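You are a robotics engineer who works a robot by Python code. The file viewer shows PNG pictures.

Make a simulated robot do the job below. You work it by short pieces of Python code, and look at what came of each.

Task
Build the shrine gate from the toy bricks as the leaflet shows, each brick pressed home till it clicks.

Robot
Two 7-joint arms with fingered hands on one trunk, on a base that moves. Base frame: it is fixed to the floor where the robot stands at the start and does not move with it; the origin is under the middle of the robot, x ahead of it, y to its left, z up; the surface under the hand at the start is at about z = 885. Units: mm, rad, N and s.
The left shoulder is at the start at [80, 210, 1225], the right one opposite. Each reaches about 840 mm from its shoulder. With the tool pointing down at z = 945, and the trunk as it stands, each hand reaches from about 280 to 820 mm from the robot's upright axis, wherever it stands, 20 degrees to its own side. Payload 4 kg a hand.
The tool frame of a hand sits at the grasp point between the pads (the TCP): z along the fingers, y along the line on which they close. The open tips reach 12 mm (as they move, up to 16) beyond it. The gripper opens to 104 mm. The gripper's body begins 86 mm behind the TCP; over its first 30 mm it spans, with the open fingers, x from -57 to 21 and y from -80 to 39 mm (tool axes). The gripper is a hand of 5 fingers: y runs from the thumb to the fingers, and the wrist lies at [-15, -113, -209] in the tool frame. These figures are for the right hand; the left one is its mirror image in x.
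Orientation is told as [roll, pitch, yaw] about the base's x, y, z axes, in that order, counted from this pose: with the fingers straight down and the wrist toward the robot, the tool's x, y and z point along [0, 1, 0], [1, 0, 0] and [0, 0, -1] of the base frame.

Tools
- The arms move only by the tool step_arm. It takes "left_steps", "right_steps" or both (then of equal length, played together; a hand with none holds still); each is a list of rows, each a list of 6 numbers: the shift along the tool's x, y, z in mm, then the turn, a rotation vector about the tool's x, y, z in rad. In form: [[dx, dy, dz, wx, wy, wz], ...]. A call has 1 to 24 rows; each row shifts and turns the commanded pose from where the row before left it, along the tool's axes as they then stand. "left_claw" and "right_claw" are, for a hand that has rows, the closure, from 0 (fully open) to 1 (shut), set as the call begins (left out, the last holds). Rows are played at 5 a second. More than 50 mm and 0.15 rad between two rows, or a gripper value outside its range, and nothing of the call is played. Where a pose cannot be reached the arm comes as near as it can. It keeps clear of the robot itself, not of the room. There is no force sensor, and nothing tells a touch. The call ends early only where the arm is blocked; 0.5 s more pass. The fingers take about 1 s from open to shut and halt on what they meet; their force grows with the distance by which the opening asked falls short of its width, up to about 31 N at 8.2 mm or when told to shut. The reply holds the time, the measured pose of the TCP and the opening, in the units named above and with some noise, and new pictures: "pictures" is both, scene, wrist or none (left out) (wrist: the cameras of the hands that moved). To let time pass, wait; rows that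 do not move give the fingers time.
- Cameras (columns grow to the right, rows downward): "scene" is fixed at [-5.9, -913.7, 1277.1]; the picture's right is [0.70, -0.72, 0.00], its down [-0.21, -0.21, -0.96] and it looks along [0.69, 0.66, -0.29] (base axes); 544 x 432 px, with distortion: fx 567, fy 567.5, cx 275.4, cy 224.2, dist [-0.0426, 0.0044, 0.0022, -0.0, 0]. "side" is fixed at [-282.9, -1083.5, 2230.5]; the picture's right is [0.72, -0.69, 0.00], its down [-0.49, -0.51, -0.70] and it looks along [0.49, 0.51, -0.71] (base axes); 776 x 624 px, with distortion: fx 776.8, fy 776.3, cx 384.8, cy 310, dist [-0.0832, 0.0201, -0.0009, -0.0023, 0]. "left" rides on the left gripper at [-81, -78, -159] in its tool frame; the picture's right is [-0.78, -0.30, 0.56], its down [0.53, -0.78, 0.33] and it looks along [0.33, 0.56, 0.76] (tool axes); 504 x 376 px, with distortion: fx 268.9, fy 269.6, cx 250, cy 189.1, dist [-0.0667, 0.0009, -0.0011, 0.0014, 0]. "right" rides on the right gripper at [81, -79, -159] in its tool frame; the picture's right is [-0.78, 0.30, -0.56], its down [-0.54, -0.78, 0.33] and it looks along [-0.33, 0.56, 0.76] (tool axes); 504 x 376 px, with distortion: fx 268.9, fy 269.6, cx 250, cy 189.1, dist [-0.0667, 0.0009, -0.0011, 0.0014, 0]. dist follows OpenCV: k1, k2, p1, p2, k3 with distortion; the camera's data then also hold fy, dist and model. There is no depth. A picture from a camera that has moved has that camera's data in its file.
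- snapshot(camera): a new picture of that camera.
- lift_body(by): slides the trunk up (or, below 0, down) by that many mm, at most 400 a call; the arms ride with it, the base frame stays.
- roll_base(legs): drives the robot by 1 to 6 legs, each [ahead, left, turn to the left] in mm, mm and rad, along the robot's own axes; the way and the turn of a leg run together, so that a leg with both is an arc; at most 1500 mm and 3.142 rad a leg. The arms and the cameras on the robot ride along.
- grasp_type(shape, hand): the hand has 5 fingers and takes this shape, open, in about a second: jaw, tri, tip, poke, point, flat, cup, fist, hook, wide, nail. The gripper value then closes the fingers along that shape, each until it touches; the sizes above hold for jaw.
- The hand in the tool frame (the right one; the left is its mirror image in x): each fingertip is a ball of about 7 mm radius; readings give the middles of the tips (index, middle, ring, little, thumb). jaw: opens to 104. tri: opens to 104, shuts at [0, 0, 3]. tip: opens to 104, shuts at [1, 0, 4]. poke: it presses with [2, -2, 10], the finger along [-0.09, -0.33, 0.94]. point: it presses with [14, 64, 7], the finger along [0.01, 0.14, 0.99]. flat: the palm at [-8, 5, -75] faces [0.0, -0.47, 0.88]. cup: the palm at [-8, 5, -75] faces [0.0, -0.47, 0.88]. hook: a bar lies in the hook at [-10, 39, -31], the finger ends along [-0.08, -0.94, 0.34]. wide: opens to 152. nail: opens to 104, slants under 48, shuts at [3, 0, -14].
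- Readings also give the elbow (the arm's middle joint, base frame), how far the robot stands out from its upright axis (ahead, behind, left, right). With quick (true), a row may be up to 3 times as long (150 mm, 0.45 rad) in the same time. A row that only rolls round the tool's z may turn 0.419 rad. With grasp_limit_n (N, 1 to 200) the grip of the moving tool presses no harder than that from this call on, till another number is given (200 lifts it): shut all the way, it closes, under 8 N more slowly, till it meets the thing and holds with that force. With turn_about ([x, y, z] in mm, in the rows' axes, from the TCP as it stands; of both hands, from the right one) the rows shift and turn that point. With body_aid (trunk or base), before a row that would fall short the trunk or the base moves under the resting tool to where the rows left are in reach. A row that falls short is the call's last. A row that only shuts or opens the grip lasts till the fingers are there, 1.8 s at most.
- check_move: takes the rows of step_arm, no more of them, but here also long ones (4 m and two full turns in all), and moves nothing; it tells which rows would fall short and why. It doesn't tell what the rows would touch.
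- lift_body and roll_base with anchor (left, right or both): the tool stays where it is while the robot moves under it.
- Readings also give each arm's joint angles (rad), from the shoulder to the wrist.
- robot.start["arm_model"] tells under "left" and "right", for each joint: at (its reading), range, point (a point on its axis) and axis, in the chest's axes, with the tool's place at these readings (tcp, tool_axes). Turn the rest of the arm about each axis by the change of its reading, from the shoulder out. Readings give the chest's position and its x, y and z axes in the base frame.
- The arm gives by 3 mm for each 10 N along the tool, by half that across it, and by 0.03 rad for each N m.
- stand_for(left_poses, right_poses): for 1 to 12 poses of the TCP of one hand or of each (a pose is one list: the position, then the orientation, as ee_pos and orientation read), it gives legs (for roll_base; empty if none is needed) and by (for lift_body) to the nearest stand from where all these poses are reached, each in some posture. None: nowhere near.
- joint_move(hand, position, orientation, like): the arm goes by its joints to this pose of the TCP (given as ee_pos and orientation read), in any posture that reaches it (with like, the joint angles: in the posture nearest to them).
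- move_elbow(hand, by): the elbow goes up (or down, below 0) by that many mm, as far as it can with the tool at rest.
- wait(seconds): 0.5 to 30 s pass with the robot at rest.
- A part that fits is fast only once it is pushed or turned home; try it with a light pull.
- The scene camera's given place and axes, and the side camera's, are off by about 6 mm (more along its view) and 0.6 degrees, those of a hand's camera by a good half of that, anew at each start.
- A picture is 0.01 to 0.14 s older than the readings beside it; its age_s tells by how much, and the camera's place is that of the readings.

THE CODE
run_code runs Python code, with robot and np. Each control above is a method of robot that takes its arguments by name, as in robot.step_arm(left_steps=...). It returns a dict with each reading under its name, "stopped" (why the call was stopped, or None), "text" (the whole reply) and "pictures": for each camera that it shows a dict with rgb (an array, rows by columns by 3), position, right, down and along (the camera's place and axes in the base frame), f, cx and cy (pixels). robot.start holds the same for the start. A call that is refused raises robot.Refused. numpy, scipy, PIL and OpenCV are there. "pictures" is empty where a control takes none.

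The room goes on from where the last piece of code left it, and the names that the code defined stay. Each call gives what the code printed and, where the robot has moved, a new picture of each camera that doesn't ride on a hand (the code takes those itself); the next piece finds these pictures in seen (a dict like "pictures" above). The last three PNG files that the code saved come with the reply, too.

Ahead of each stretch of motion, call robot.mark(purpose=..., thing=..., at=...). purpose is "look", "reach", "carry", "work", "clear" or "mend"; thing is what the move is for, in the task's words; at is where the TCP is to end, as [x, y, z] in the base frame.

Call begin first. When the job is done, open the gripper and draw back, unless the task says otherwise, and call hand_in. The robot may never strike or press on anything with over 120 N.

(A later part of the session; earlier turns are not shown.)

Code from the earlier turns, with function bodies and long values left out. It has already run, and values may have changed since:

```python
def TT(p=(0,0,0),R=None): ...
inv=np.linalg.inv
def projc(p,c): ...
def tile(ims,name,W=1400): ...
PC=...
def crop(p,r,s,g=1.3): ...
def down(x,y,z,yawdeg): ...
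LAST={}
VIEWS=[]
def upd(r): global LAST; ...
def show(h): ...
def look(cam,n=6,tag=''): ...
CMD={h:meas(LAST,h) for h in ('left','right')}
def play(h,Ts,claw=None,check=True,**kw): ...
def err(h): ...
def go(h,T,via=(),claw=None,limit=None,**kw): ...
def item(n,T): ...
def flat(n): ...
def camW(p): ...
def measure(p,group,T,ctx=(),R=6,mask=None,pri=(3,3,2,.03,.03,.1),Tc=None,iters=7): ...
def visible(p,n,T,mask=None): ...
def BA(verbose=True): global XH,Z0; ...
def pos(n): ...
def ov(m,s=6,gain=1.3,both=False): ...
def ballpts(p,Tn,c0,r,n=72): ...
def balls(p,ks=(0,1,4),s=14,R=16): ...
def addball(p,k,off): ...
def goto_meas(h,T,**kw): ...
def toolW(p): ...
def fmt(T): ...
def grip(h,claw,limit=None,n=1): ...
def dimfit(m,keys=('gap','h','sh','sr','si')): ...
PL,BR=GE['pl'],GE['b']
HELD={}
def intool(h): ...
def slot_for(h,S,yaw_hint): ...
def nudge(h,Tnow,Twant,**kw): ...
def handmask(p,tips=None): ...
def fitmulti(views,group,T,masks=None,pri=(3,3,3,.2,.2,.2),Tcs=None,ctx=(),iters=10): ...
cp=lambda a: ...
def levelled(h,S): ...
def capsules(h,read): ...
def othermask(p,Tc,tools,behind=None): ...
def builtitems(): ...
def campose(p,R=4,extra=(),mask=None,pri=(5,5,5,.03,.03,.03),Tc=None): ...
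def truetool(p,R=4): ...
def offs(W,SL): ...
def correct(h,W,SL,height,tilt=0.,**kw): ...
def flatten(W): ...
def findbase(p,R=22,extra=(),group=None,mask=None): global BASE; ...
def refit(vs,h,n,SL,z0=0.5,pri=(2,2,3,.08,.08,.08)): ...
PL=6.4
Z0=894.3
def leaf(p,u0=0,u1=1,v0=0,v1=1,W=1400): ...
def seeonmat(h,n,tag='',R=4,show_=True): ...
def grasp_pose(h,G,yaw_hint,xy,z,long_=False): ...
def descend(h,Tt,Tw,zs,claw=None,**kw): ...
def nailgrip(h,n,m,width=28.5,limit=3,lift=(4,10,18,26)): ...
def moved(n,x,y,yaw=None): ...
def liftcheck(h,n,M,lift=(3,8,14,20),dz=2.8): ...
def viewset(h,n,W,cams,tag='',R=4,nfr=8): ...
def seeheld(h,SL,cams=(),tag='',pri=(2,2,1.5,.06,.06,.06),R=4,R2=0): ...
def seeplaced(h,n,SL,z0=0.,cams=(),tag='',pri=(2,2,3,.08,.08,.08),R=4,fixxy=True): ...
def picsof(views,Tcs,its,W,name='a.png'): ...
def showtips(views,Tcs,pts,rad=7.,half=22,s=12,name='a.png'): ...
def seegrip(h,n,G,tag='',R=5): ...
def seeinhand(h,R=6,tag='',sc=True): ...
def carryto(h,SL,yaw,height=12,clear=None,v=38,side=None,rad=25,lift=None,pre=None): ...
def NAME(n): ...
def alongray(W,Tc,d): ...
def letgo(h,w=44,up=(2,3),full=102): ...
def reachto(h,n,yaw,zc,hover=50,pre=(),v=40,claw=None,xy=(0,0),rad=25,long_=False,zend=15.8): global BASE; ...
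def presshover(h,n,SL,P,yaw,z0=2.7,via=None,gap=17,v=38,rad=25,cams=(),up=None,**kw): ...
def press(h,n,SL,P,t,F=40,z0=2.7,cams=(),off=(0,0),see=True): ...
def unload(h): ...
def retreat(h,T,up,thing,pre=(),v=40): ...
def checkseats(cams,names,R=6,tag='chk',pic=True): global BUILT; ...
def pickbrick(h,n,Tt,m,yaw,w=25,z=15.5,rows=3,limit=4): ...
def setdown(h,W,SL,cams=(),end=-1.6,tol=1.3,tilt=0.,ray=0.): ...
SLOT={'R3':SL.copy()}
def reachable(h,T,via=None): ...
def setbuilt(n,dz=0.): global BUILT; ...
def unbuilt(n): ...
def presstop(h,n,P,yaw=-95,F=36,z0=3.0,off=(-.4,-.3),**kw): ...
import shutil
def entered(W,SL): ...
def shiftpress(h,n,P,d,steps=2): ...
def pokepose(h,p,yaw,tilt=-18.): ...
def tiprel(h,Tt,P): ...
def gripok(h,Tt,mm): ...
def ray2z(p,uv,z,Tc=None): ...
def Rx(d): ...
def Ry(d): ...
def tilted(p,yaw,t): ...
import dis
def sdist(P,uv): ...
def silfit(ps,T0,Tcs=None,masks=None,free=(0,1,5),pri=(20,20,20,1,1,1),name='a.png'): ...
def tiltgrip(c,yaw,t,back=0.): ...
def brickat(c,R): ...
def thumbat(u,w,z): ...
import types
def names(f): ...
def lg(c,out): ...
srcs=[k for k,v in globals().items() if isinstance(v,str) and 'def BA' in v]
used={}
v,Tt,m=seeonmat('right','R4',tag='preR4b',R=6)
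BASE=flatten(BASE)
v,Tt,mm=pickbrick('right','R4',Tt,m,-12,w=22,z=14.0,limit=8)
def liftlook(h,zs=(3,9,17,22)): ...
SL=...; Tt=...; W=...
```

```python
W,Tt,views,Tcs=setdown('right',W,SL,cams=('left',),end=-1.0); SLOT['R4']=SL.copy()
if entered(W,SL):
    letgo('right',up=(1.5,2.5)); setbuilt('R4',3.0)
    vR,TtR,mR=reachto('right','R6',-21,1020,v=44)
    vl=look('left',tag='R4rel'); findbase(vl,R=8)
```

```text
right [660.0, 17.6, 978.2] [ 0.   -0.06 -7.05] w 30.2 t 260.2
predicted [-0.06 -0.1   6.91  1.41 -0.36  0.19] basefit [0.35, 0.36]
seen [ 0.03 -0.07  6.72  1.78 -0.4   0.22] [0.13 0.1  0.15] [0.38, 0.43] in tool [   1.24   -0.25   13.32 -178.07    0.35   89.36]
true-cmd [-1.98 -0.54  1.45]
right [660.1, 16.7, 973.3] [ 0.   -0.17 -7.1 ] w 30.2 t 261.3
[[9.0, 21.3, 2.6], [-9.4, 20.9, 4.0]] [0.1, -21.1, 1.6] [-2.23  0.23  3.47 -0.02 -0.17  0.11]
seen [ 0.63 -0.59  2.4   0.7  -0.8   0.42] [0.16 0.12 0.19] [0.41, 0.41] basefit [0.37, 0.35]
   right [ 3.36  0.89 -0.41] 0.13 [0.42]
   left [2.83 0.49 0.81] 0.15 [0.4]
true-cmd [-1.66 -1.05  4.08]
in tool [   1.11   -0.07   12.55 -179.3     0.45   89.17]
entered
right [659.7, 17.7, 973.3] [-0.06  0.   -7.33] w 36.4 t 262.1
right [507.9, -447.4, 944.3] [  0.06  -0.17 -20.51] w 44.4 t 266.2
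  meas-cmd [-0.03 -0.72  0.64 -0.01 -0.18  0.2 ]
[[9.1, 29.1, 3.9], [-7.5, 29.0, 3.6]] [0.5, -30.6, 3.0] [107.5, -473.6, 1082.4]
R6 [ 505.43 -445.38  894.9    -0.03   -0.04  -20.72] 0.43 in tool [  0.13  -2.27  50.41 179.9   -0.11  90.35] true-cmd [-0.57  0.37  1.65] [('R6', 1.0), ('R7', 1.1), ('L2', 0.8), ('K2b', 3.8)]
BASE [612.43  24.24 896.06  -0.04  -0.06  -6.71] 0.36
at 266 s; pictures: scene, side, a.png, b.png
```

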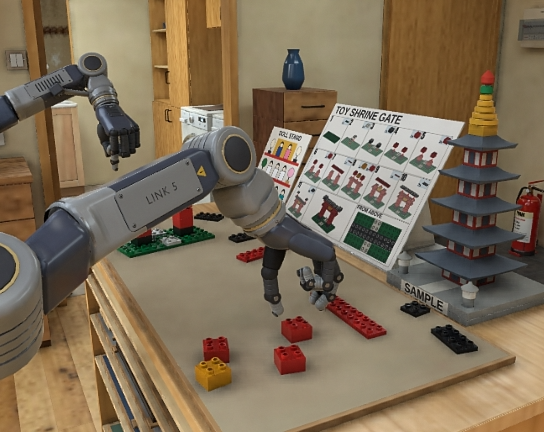

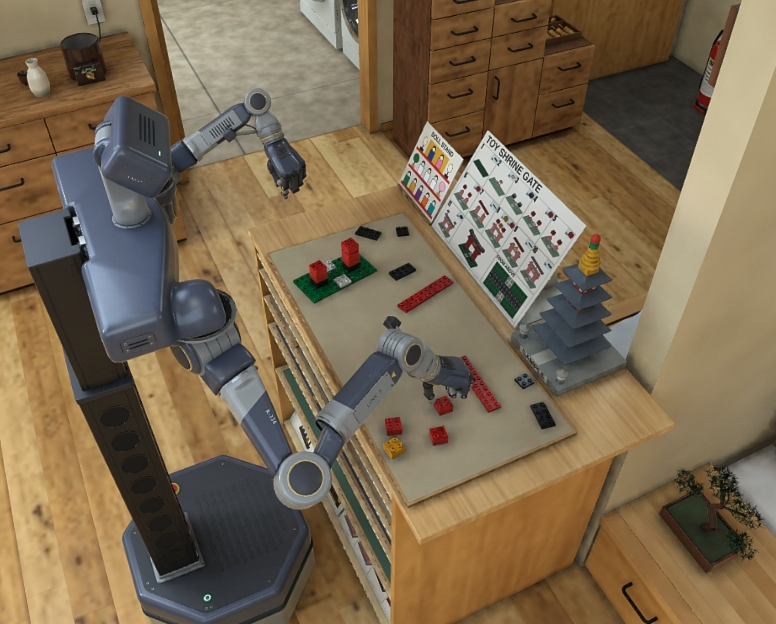

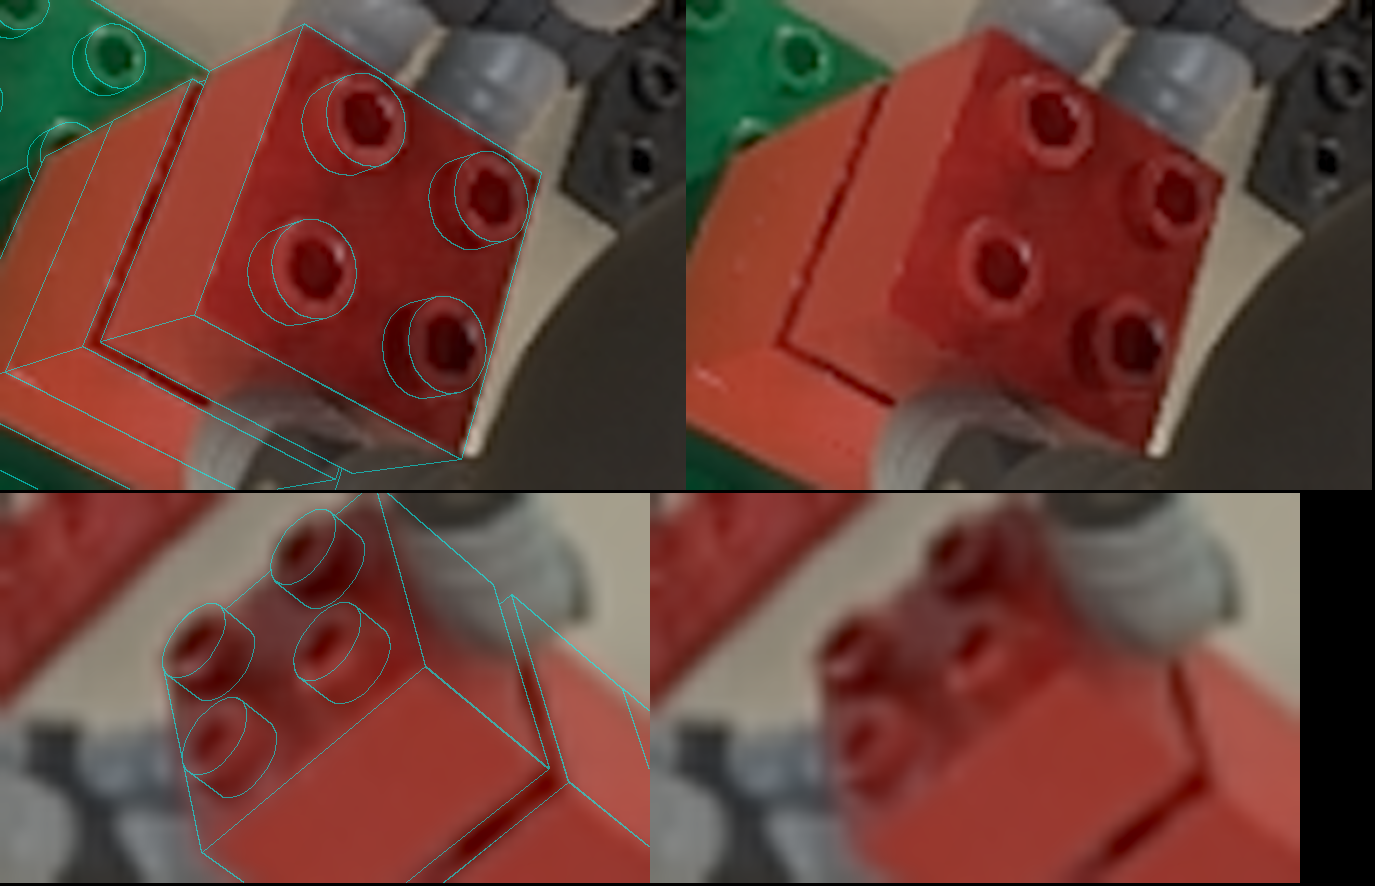

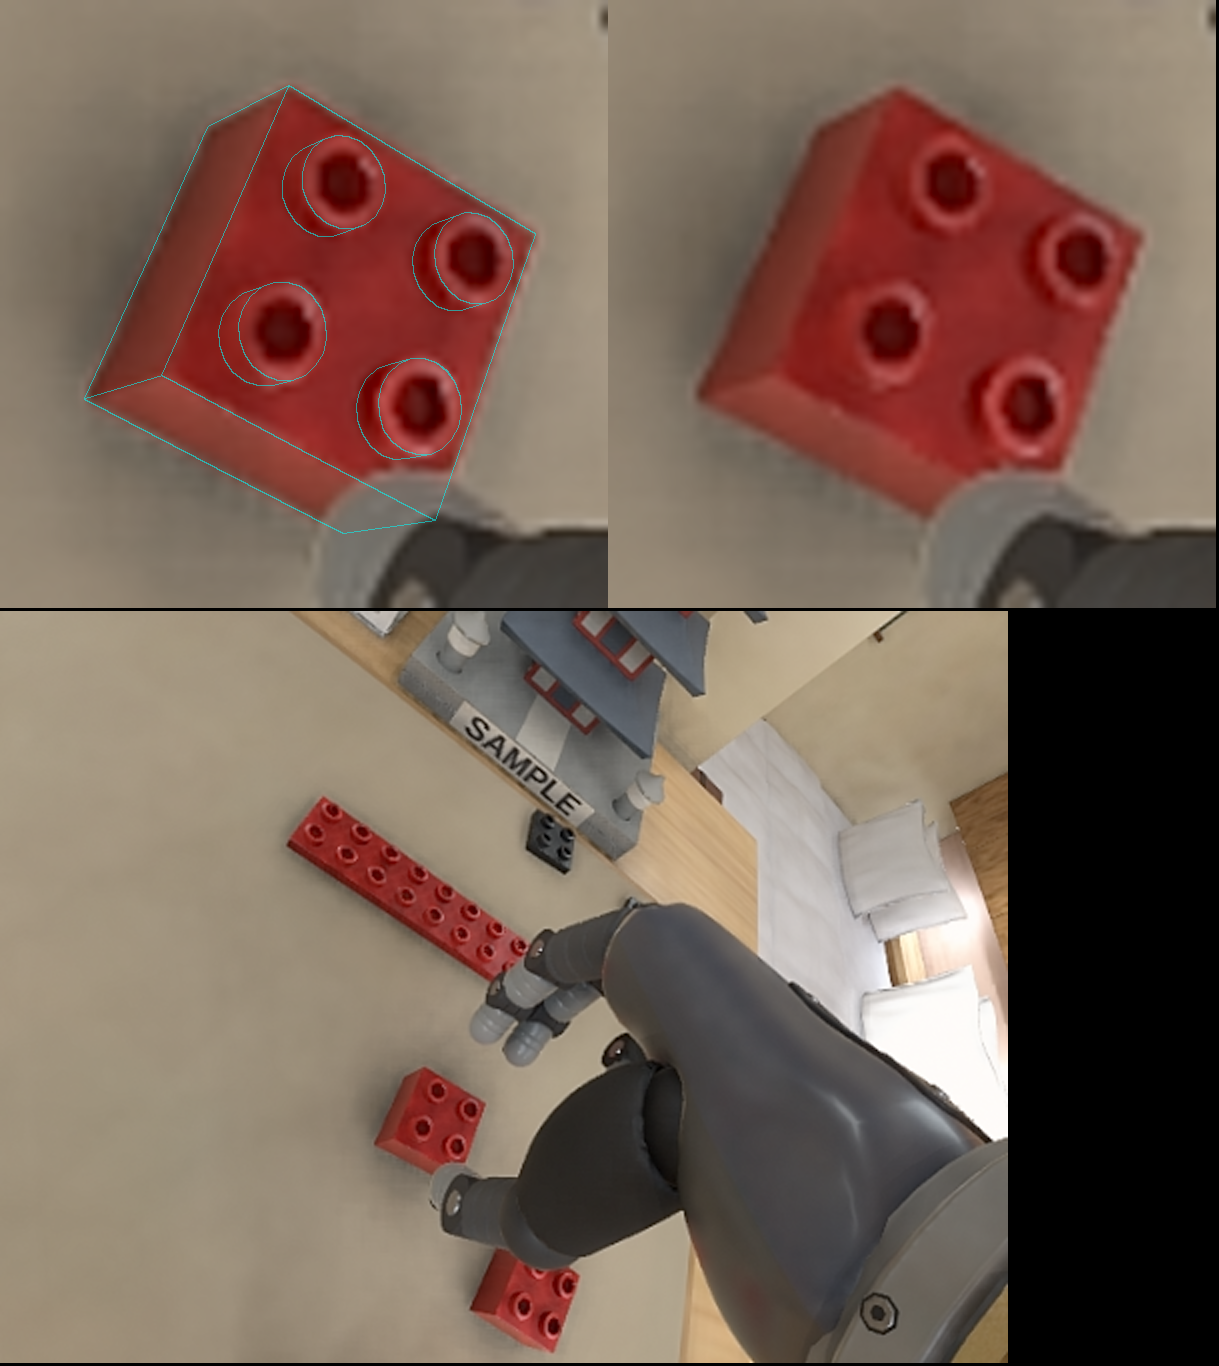

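```python
def gripok(h,Tt,mm):
    f=np.array(LAST[h+'_fingertips']); d=f[:2,1].mean()-f[4,1]; q=fmt(inv(Tt)@mm['W'])
    ok=35<d<44.5 and LAST[h+'_grip_width']<31.5 and abs(q[0])<3.5 and abs(q[1])<3.5 and 11.5<q[2]<16; print('grip span',round(d,1),'ok' if ok else 'NOT OK'); return ok
v,Tt,mm=pickbrick('right','R6',TtR,mR,-21,w=22,z=14.2,limit=8)
if gripok('right',Tt,mm) and liftlook('right'):
    shutil.copy('a.png','c.png')
    SL=carryto('right',TT([-48,0,PL+3*BR]),-7,height=11,clear=998,lift=935,pre=[[545,-170,950],[558,-60,992]],v=38,rad=30)
    W,Tt,views,Tcs=seeheld('right',SL,cams=('left',),tag='R6h',R2=6)
```

```text
right [506.1, -446.2, 908.0] [  0.11  -0.11 -20.91] w 44.4 t 267.3
right [505.5, -445.3, 909.0] [  0.11  -0.11 -20.91] w 28.3 t 269.2
  tips [[9.2, 19.6, 3.7], [-8.9, 19.9, 4.6]] [-0.2, -22.1, 3.1] err [-0.87  0.59  1.55  0.08 -0.32  0.14]
held [ -0.95  -1.08  14.58 179.05   0.09  89.66] 0.44 [0.22 0.16 0.3 ] moved [ 0.46  0.92  1.26 -0.87 -0.09  0.04]
grip span 41.8 ok
right [506.1, -445.4, 929.7] [  0.11  -0.11 -20.91] w 27.6 t 271.2
[[9.2, 19.6, 3.7], [-8.9, 19.9, 4.6]] [-0.2, -22.1, 3.1]
held [ -1.19  -1.08  14.68 179.14   0.09  89.13] 0.41 [0.16 0.14 0.22]
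change [-0.24  0.    0.1   0.09  0.   -0.53] ok
right [567.9, 30.7, 983.1] [ 0.17  0.   -7.73] w 27.3 t 275.3
  meas-cmd [-0.49  1.01 -0.18  0.17 -0.02 -0.15]
[[7.9, 20.0, 3.4], [-8.9, 19.9, 4.6]] [-0.2, -22.1, 3.1] [394.1, -253.8, 1115.3]
predicted [ 0.86 -0.43  8.68 -1.03 -0.31  0.07] basefit [0.39, 0.35]
seen [ 0.68  0.34  9.29  0.46 -0.18 -0.82] [0.07 0.08 0.08] [0.34, 0.25] in tool [  -0.42   -1.27   14.07 -179.37   -0.04   90.01]
true-cmd [-1.65  0.73 -1.02]
at 275 s; pictures: scene, side, c.png, a.png
```

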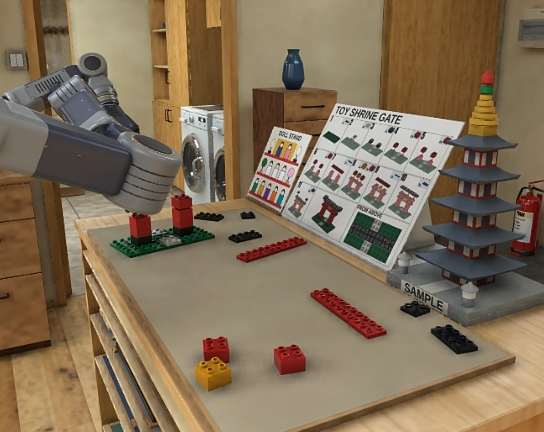

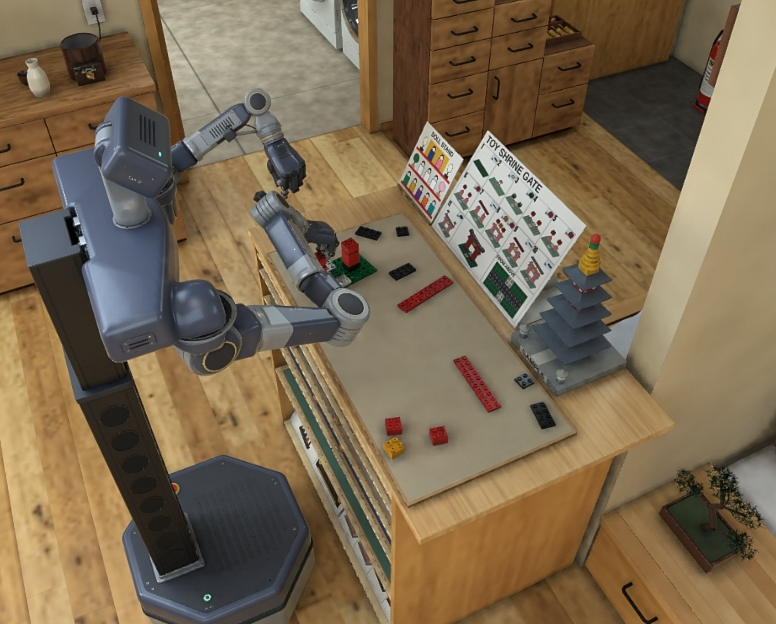

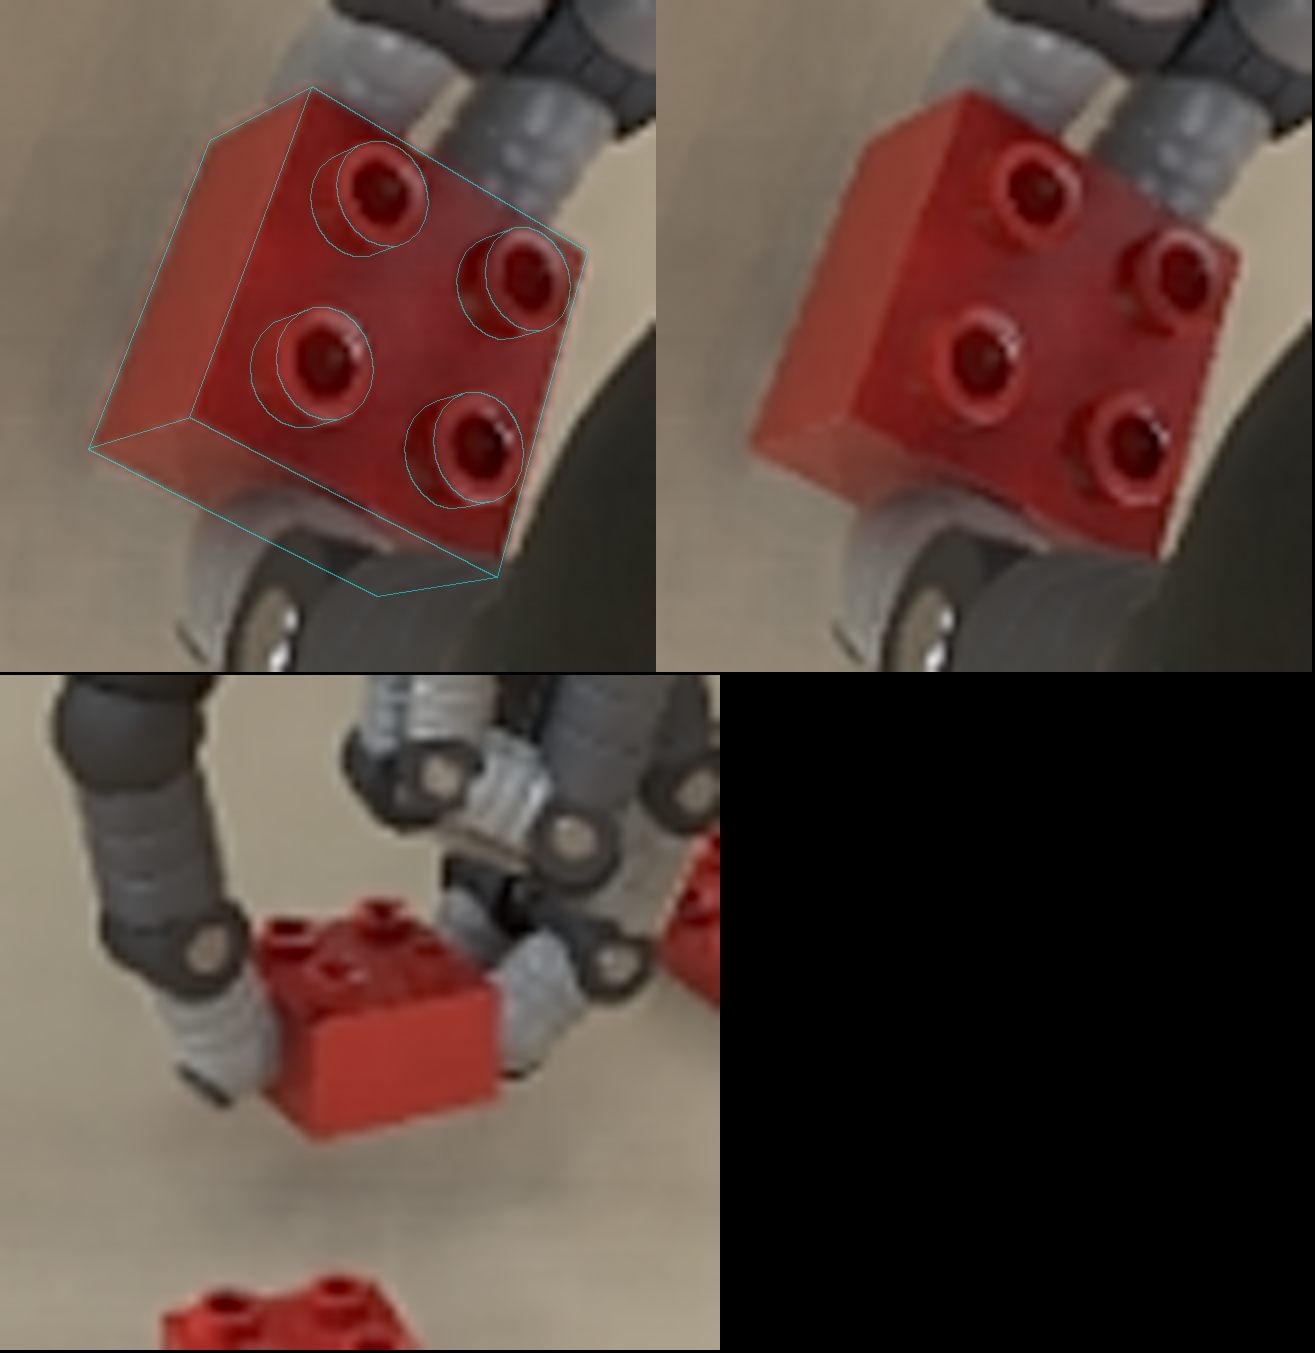

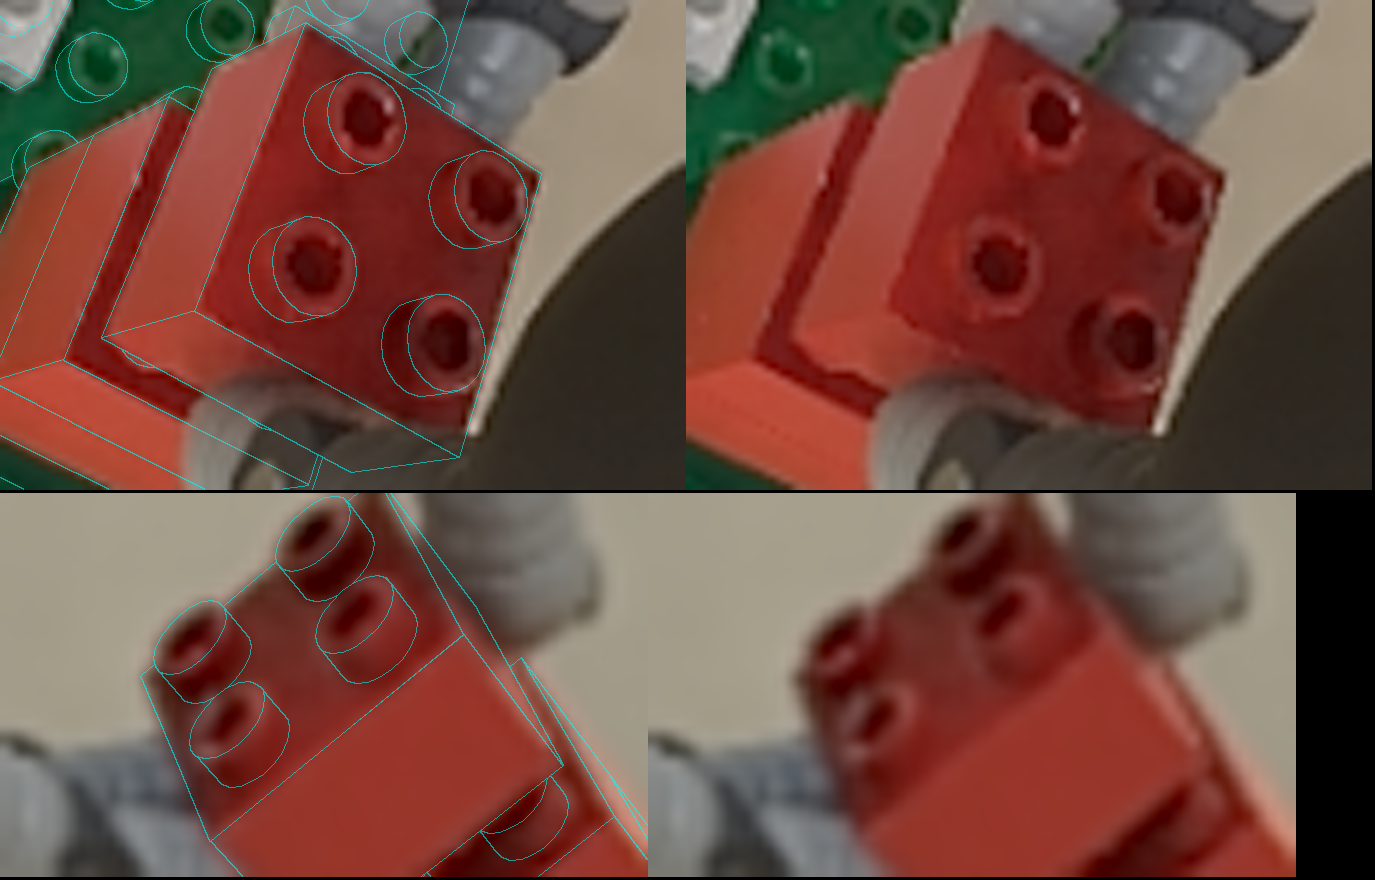

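```python
W,Tt,views,Tcs=setdown('right',W,SL,cams=('left',),end=-1.0); SLOT['R6']=SL.copy()
if entered(W,SL):
    letgo('right',up=(1.5,2.5)); setbuilt('R6',3.0)
    C=CMD['right']; T=down(585,-130,1005,-12)
    robot.mark(purpose='reach',thing='long red plate',at=[608,-450,888])
    r=go('right',T,via=[[C[0,3],C[1,3],1022]],rad=25,v=40,turn=(.3,1))
    r=upd(robot.grasp_type(shape='nail',hand='right')); print(r['right_fingertips'])
    vl=look('left',tag='R6rel'); findbase(vl,R=8)
```

```text
right [565.4, 29.1, 979.2] [ 0.17  0.17 -6.65] w 27.3 t 276.0
predicted [-0.08 -0.61  7.17  0.31 -0.15  0.17] basefit [0.4, 0.35]
seen [-0.12 -0.55  7.35  0.29 -0.31  0.17] [0.08 0.08 0.08] [0.34, 0.26] in tool [  -0.35   -1.31   13.88 -179.38    0.11   90.02]
true-cmd [-1.8   0.14  0.54]
right [566.6, 29.7, 975.2] [ 0.29 -0.06 -6.59] w 27.4 t 277.0
[[7.9, 20.0, 3.4], [-8.9, 19.9, 4.6]] [-0.2, -22.1, 3.1] [-1.21 -0.13  3.96  0.28 -0.09  0.18]
seen [ 0.11 -0.09  2.77  0.49 -0.35  0.03] [0.1  0.09 0.09] [0.38, 0.26] basefit [0.4, 0.35]
   right [ 3.    0.48 -0.14] 0.09 [0.38]
   left [ 2.81  0.52 -0.46] 0.08 [0.25]
true-cmd [-1.64  0.1   3.85]
in tool [  -0.35   -1.32   13.42 -179.59    0.18   90.21]
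entered
right [565.2, 30.5, 973.6] [ 0.06  0.17 -6.7 ] w 38.1 t 277.9
right [584.5, -129.1, 1004.7] [ -0.23   0.   -11.8 ] w 44.3 t 279.8
  meas-cmd [-0.5   0.9  -0.3  -0.22  0.05  0.2 ]
[[1.4, 58.4, 1.7], [-8.4, -3.2, -44.9], [-25.2, -6.8, -56.3], [-37.4, -8.8, -62.6], [-0.4, -58.6, 1.8]]
BASE [611.73  24.46 895.98   0.04  -0.14  -6.55] 0.35
at 281 s; pictures: scene, side, a.png
```

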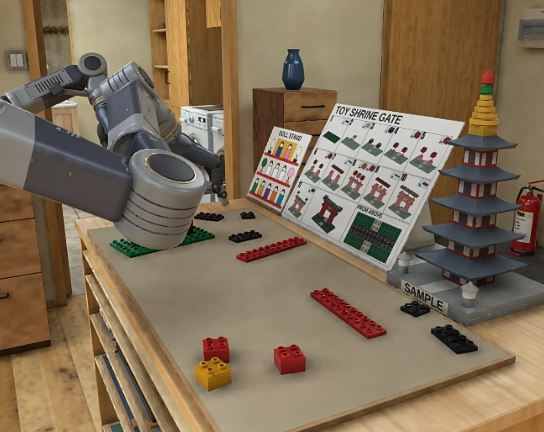

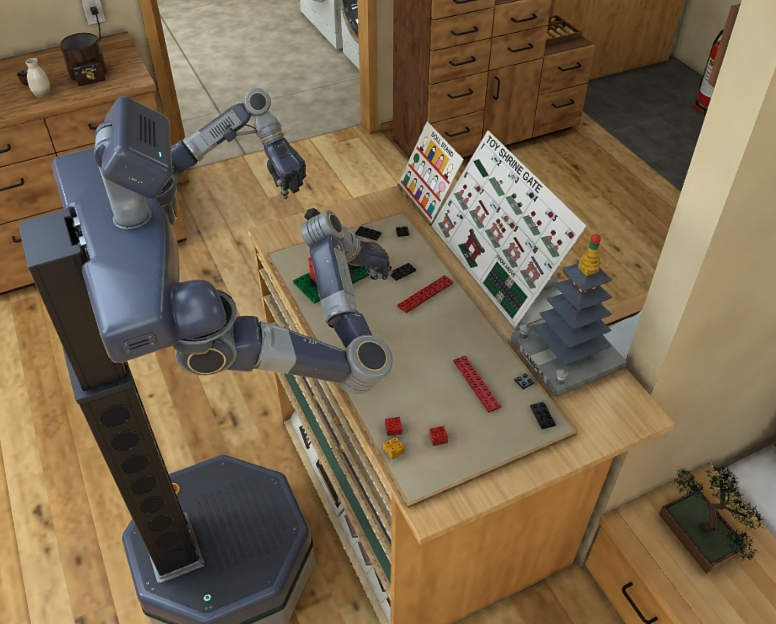

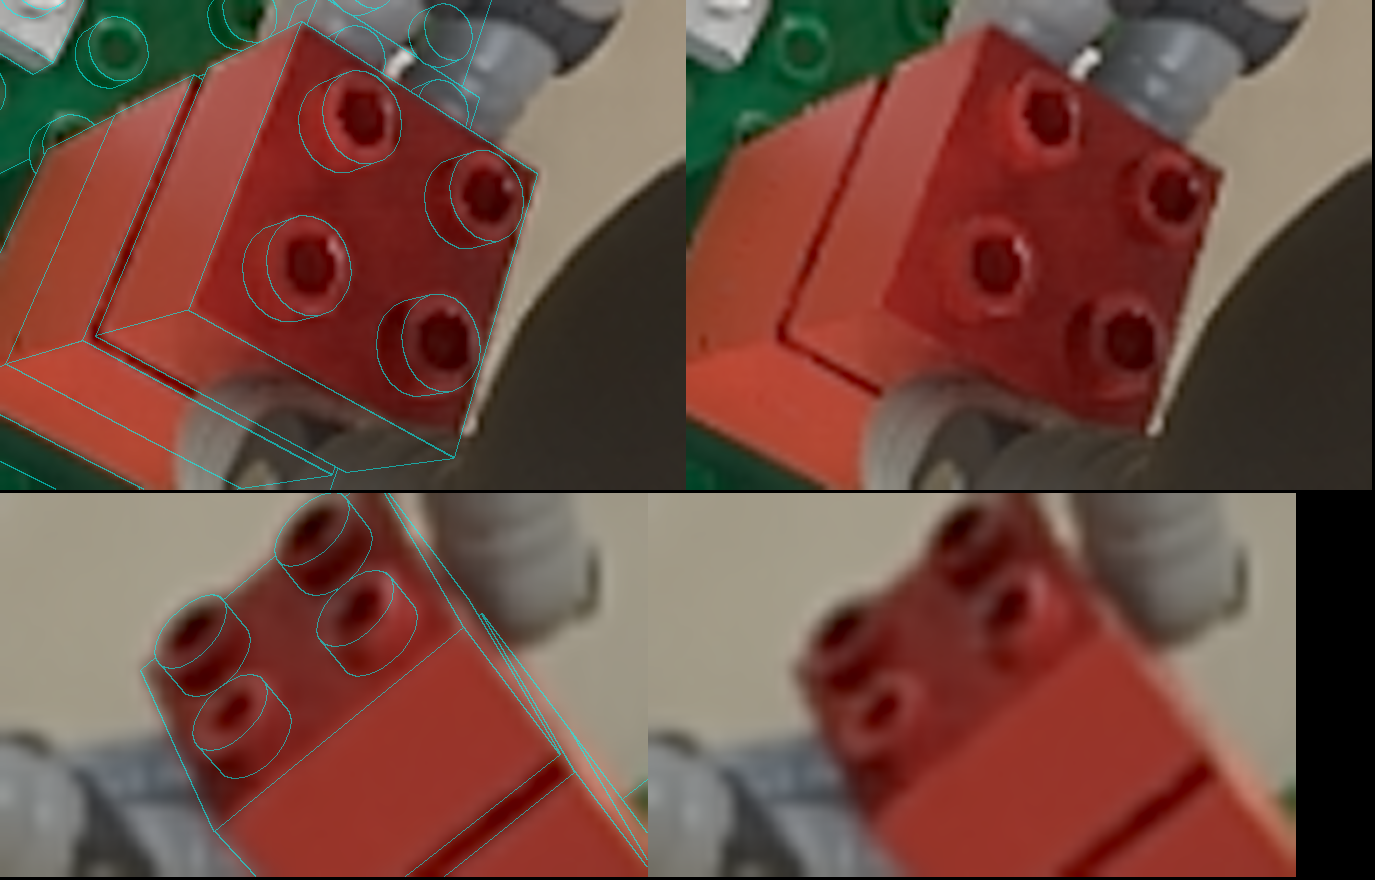

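```python
T=grasp_pose('right',flat('L2'),-19,(1.7,-.5),Z0+24,True); T[:3,3]-=[-.4,.5,1.3]
r=go('right',T,via=[[T[0,3]-2,T[1,3]+25,955]],claw=1-41/104,v=40,rad=30); print(r['right_fingertips'],r['right_elbow'])
vR,TtR,mR=seeonmat('right','L2',tag='preL2'); BASE=flatten(BASE)
tile([ov(mR,3,both=True)],'b.png')
out=presstop('left','R6',[-48,0,PL+4*BR],F=33,off=(0,.6))
```

```text
right [606.4, -454.8, 918.1] [ -0.17   0.06 -19.19] w 42.3 t 284.2
  meas-cmd [-1.66 -1.2   0.5  -0.14  0.11  0.32]
[[0.6, 27.0, -13.9], [-9.2, -3.7, -47.1], [-25.0, -7.1, -55.2], [-35.8, -8.3, -61.7], [2.0, -27.5, -14.4]] [198.2, -455.0, 1073.8]
L2 [ 607.75 -451.23  894.92   -0.09    0.13   70.59] 0.45 in tool [  3.03  -0.3   24.86 179.76   0.1    0.36] true-cmd [-0.92 -0.51  2.19] [('L2', 1.3)]
left [567.8, 31.7, 1000.9] [ -0.11 -18.16 -95.05] w 0.0 t 286.8
  meas-cmd [ 0.06  0.72  1.55 -0.15  0.12 -0.09]
[-1.0, 1.0, 3.0] [385.6, 367.9, 1026.2]
seen [ 1.12 -1.65  1.32  0.48 -0.17  0.16] [0.16 0.23 0.25] [0.38] basefit [0.4]
   left [ 3.2   0.7  -0.01] 0.14 [0.42]
true-cmd [-1.61 -2.09  1.12]
tip rel [ 0.32 -2.08 19.63]
left [567.1, 33.5, 986.9] [  0.23 -19.02 -94.88] w 0.0 t 288.6
  meas-cmd [-0.51  1.27 13.08 -1.04 -0.13  0.19]
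seen [ 1.04 -1.08 -0.92  0.96 -0.77 -0.39] [0.28 0.39 0.35] [0.5] basefit [0.39]
   left [-0.17  1.2   0.6 ] 0.14 [0.51]
true-cmd [-1.4  -0.77 13.12]
tip rel [0.12 0.43 6.12]
at 289 s; pictures: scene, side, b.png, a.png
```

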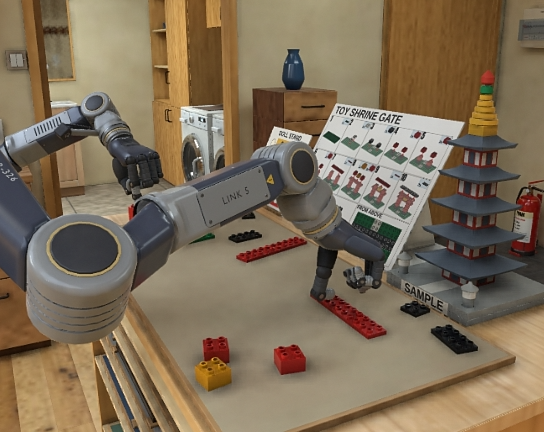

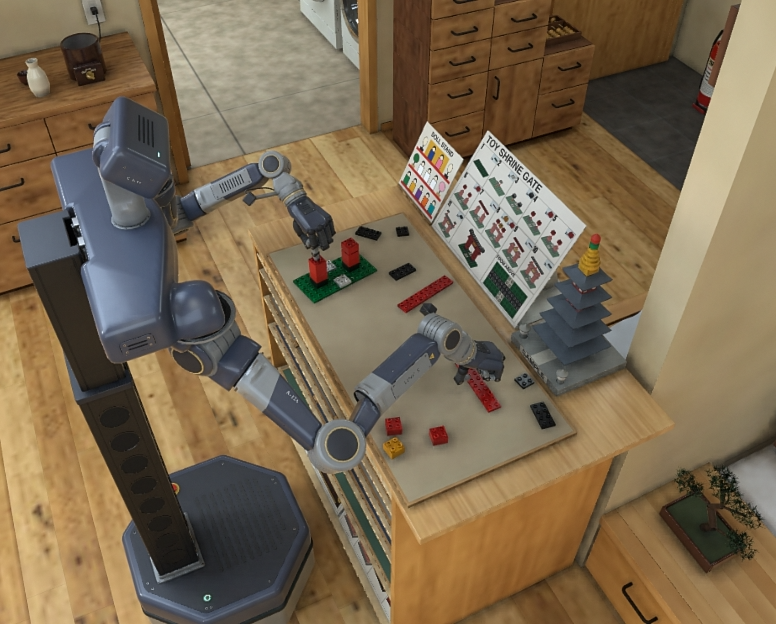

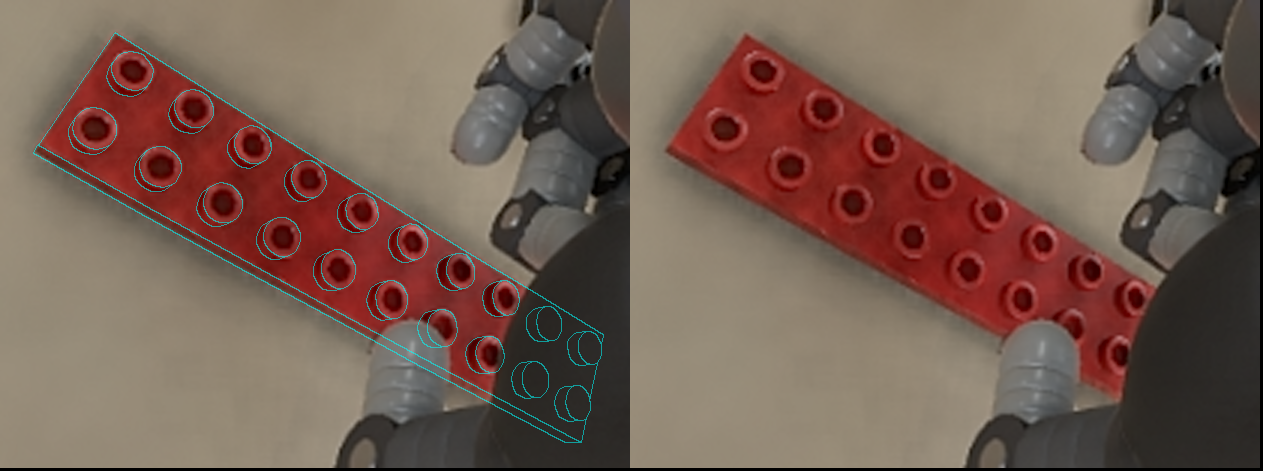

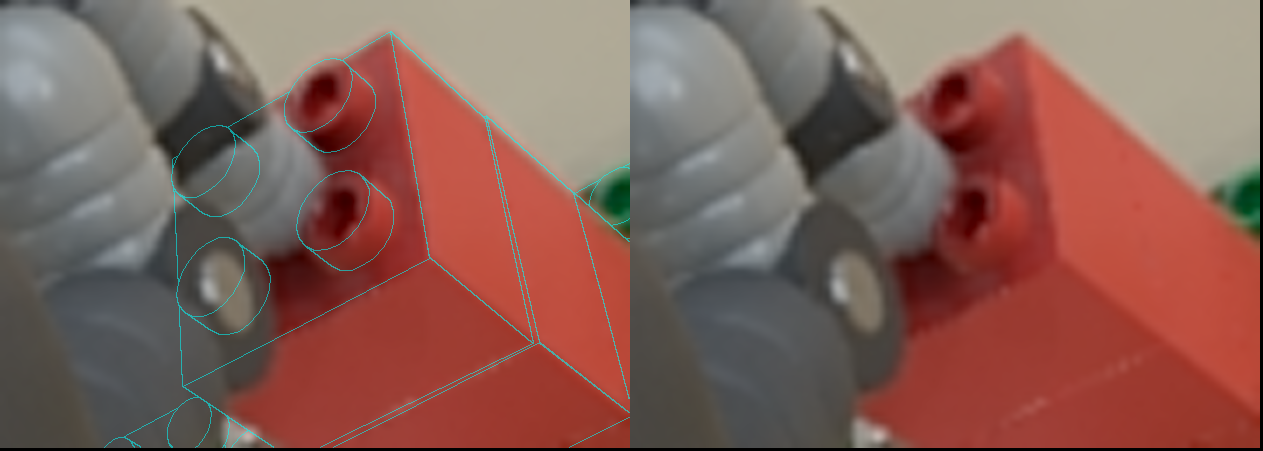

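```python
r=play('left',unload('left'),check=False)
out=presstop('left','R4',[48,0,PL+4*BR],F=33,off=(0,.6),up=1016,v=26,rad=15)
```

```text
left [662.7, 20.4, 999.7] [ -0.06 -18.22 -95.11] w 0.0 t 291.9
  meas-cmd [-0.41  0.38  0.35 -0.21  0.07 -0.13]
[-2.4, 1.6, 2.7] [452.0, 345.2, 1068.0]
seen [ 1.26 -1.65  1.13  0.77 -0.27  0.05] [0.17 0.25 0.28] [0.41] basefit [0.37]
   left [3.07 0.84 0.11] 0.13 [0.48]
true-cmd [-1.39 -2.07  0.68]
tip rel [ 0.53 -2.03 19.19]
left [663.5, 21.9, 986.0] [  0.23 -18.91 -94.82] w 0.0 t 293.7
  meas-cmd [ 0.74  0.65 11.74 -0.92 -0.14  0.25]
seen [ 1.16 -1.2  -1.19  1.01 -0.44 -0.42] [0.32 0.41 0.39] [0.56] basefit [0.36]
   left [-0.08  0.74  0.89] 0.17 [0.6]
true-cmd [-0.97 -0.44 12.47]
tip rel [0.29 0.78 5.9 ]
at 294 s; pictures: scene, side, a.png
```

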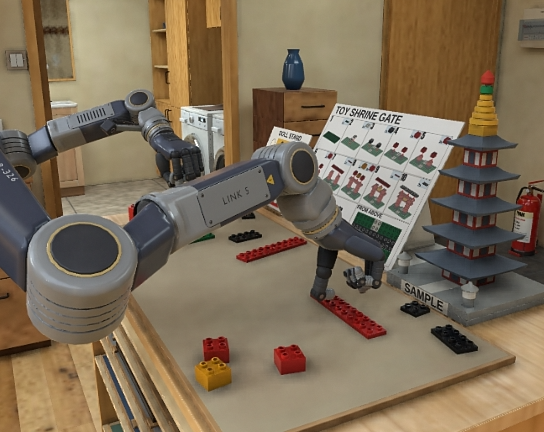

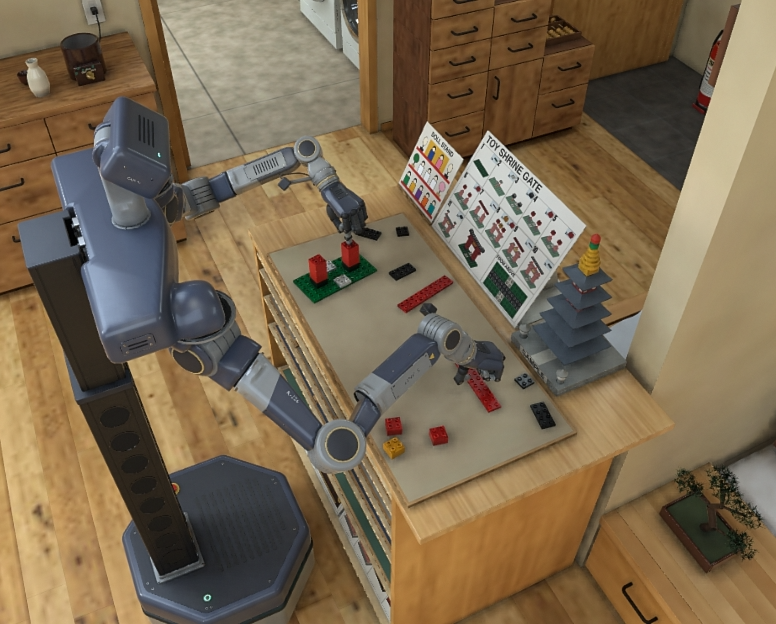

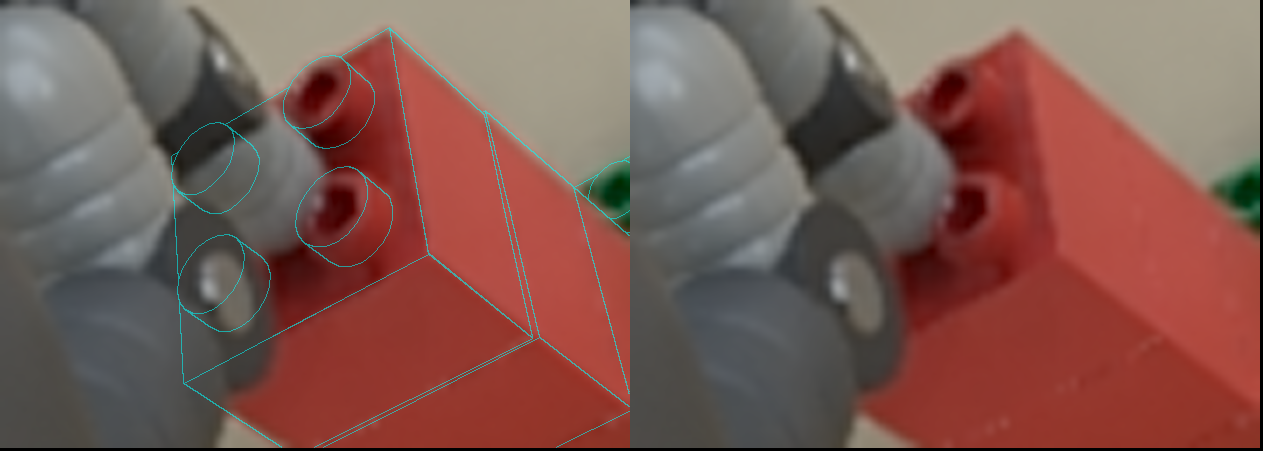

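```python
WAITL=down(640,235,1035,-95)
r=retreat('left',WAITL,1030,'red brick')
vs=checkseats(['left'],['R1','R3','R5','R2','R6','R4']); shutil.copy('a.png','c.png')
def nailpick(h,n,Tt,m,yaw,w=26,limit=3,xoff=None,z=-6.9):
    s_=1 if h=='right' else -1
    Tw=grasp_pose(h,m['W'],yaw,(1.5*s_ if xoff is None else xoff,-.4),m['W'][2,3]+z,PC[n][0]!=2); d=Tt[2,3]-Tw[2,3]
    robot.mark(purpose='reach',thing=NAME(n),at=[float(x) for x in Tw[:3,3]])
    r=descend(h,Tt,Tw,(d*.72,d*.4,d*.16,d*.05,0)); print(r[h+'_fingertips'][0],r[h+'_fingertips'][4],err(h))
    r=grip(h,1-w/104,limit,n=5)
    v=look(h,tag='grip'+n); Tt=toolW(v)
    mm=measure(v,[item(n,np.eye(4))],m['W'],R=4,pri=(2,2,1,.03,.03,.06),iters=12); print('held',fmt(inv(Tt)@mm['W']),round(mm['rms'],2),mm['sd'][:3].round(2),'moved',fmt(inv(m['W'])@mm['W']))
    HELD[h]=[n,mm['M']]; k=1 if PC[n][0]<5 else 2
    s=look('scene',10); c=projc(s,(inv(camW(s))@mm['W'])[:3,3]).astype(int)
    tile([ov(mm,8 if PC[n][0]<3 else 5 if k==1 else 3,both=True),crop(v,[190,180,300,310],5),crop(s,[c[0]-40,c[1]-45,c[0]+40,c[1]+20],9)],'a.png'); return v,Tt,mm
v,Tt,mm=nailpick('right','L2',TtR,mR,-19)
```

```text
left [639.1, 236.1, 1034.6] [ -0.29  -0.29 -95.11] w 0.0 t 297.0
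[400.2, 428.6, 1116.6]
BASE [611.68  23.89 895.6   -0.11  -0.12  -6.61] 0.34
   left R1 [ 0.45 -0.83 -0.1 ] 0.23 [0.24]
   left R3 [ 0.53 -0.64  0.97] 0.19 [0.24]
   left R5 [-0.05  0.46 -0.43] 0.32 [0.19]
   left R2 [0.14 0.12 1.41] 0.29 [0.26]
   left R6 [-0.11  0.12 -0.18] 0.08 [0.21]
   left R4 [-0.27 -0.    1.34] 0.15 [0.42]
right [607.2, -452.4, 887.8] [  0.34  -0.17 -19.71] w 42.8 t 298.3
[0.6, 27.0, -13.9] [2.0, -27.5, -14.4] [-1.35 -0.14  1.98  0.1  -0.06  0.16]
right [607.2, -452.3, 887.5] [  0.34  -0.06 -19.71] w 29.3 t 300.0
  tips [[2.4, 21.7, -13.3], [-9.0, -4.3, -53.1]] [2.3, -21.1, -15.8] err [-1.35 -0.04  1.68  0.13  0.05  0.16]
held [  0.46  -0.77  -6.51 179.77  -0.61  -0.39] 0.49 [0.04 0.06 0.08] moved [ 0.04  0.27  0.69 -0.31  0.21  0.2 ]
at 300 s; pictures: scene, side, c.png, a.png
```

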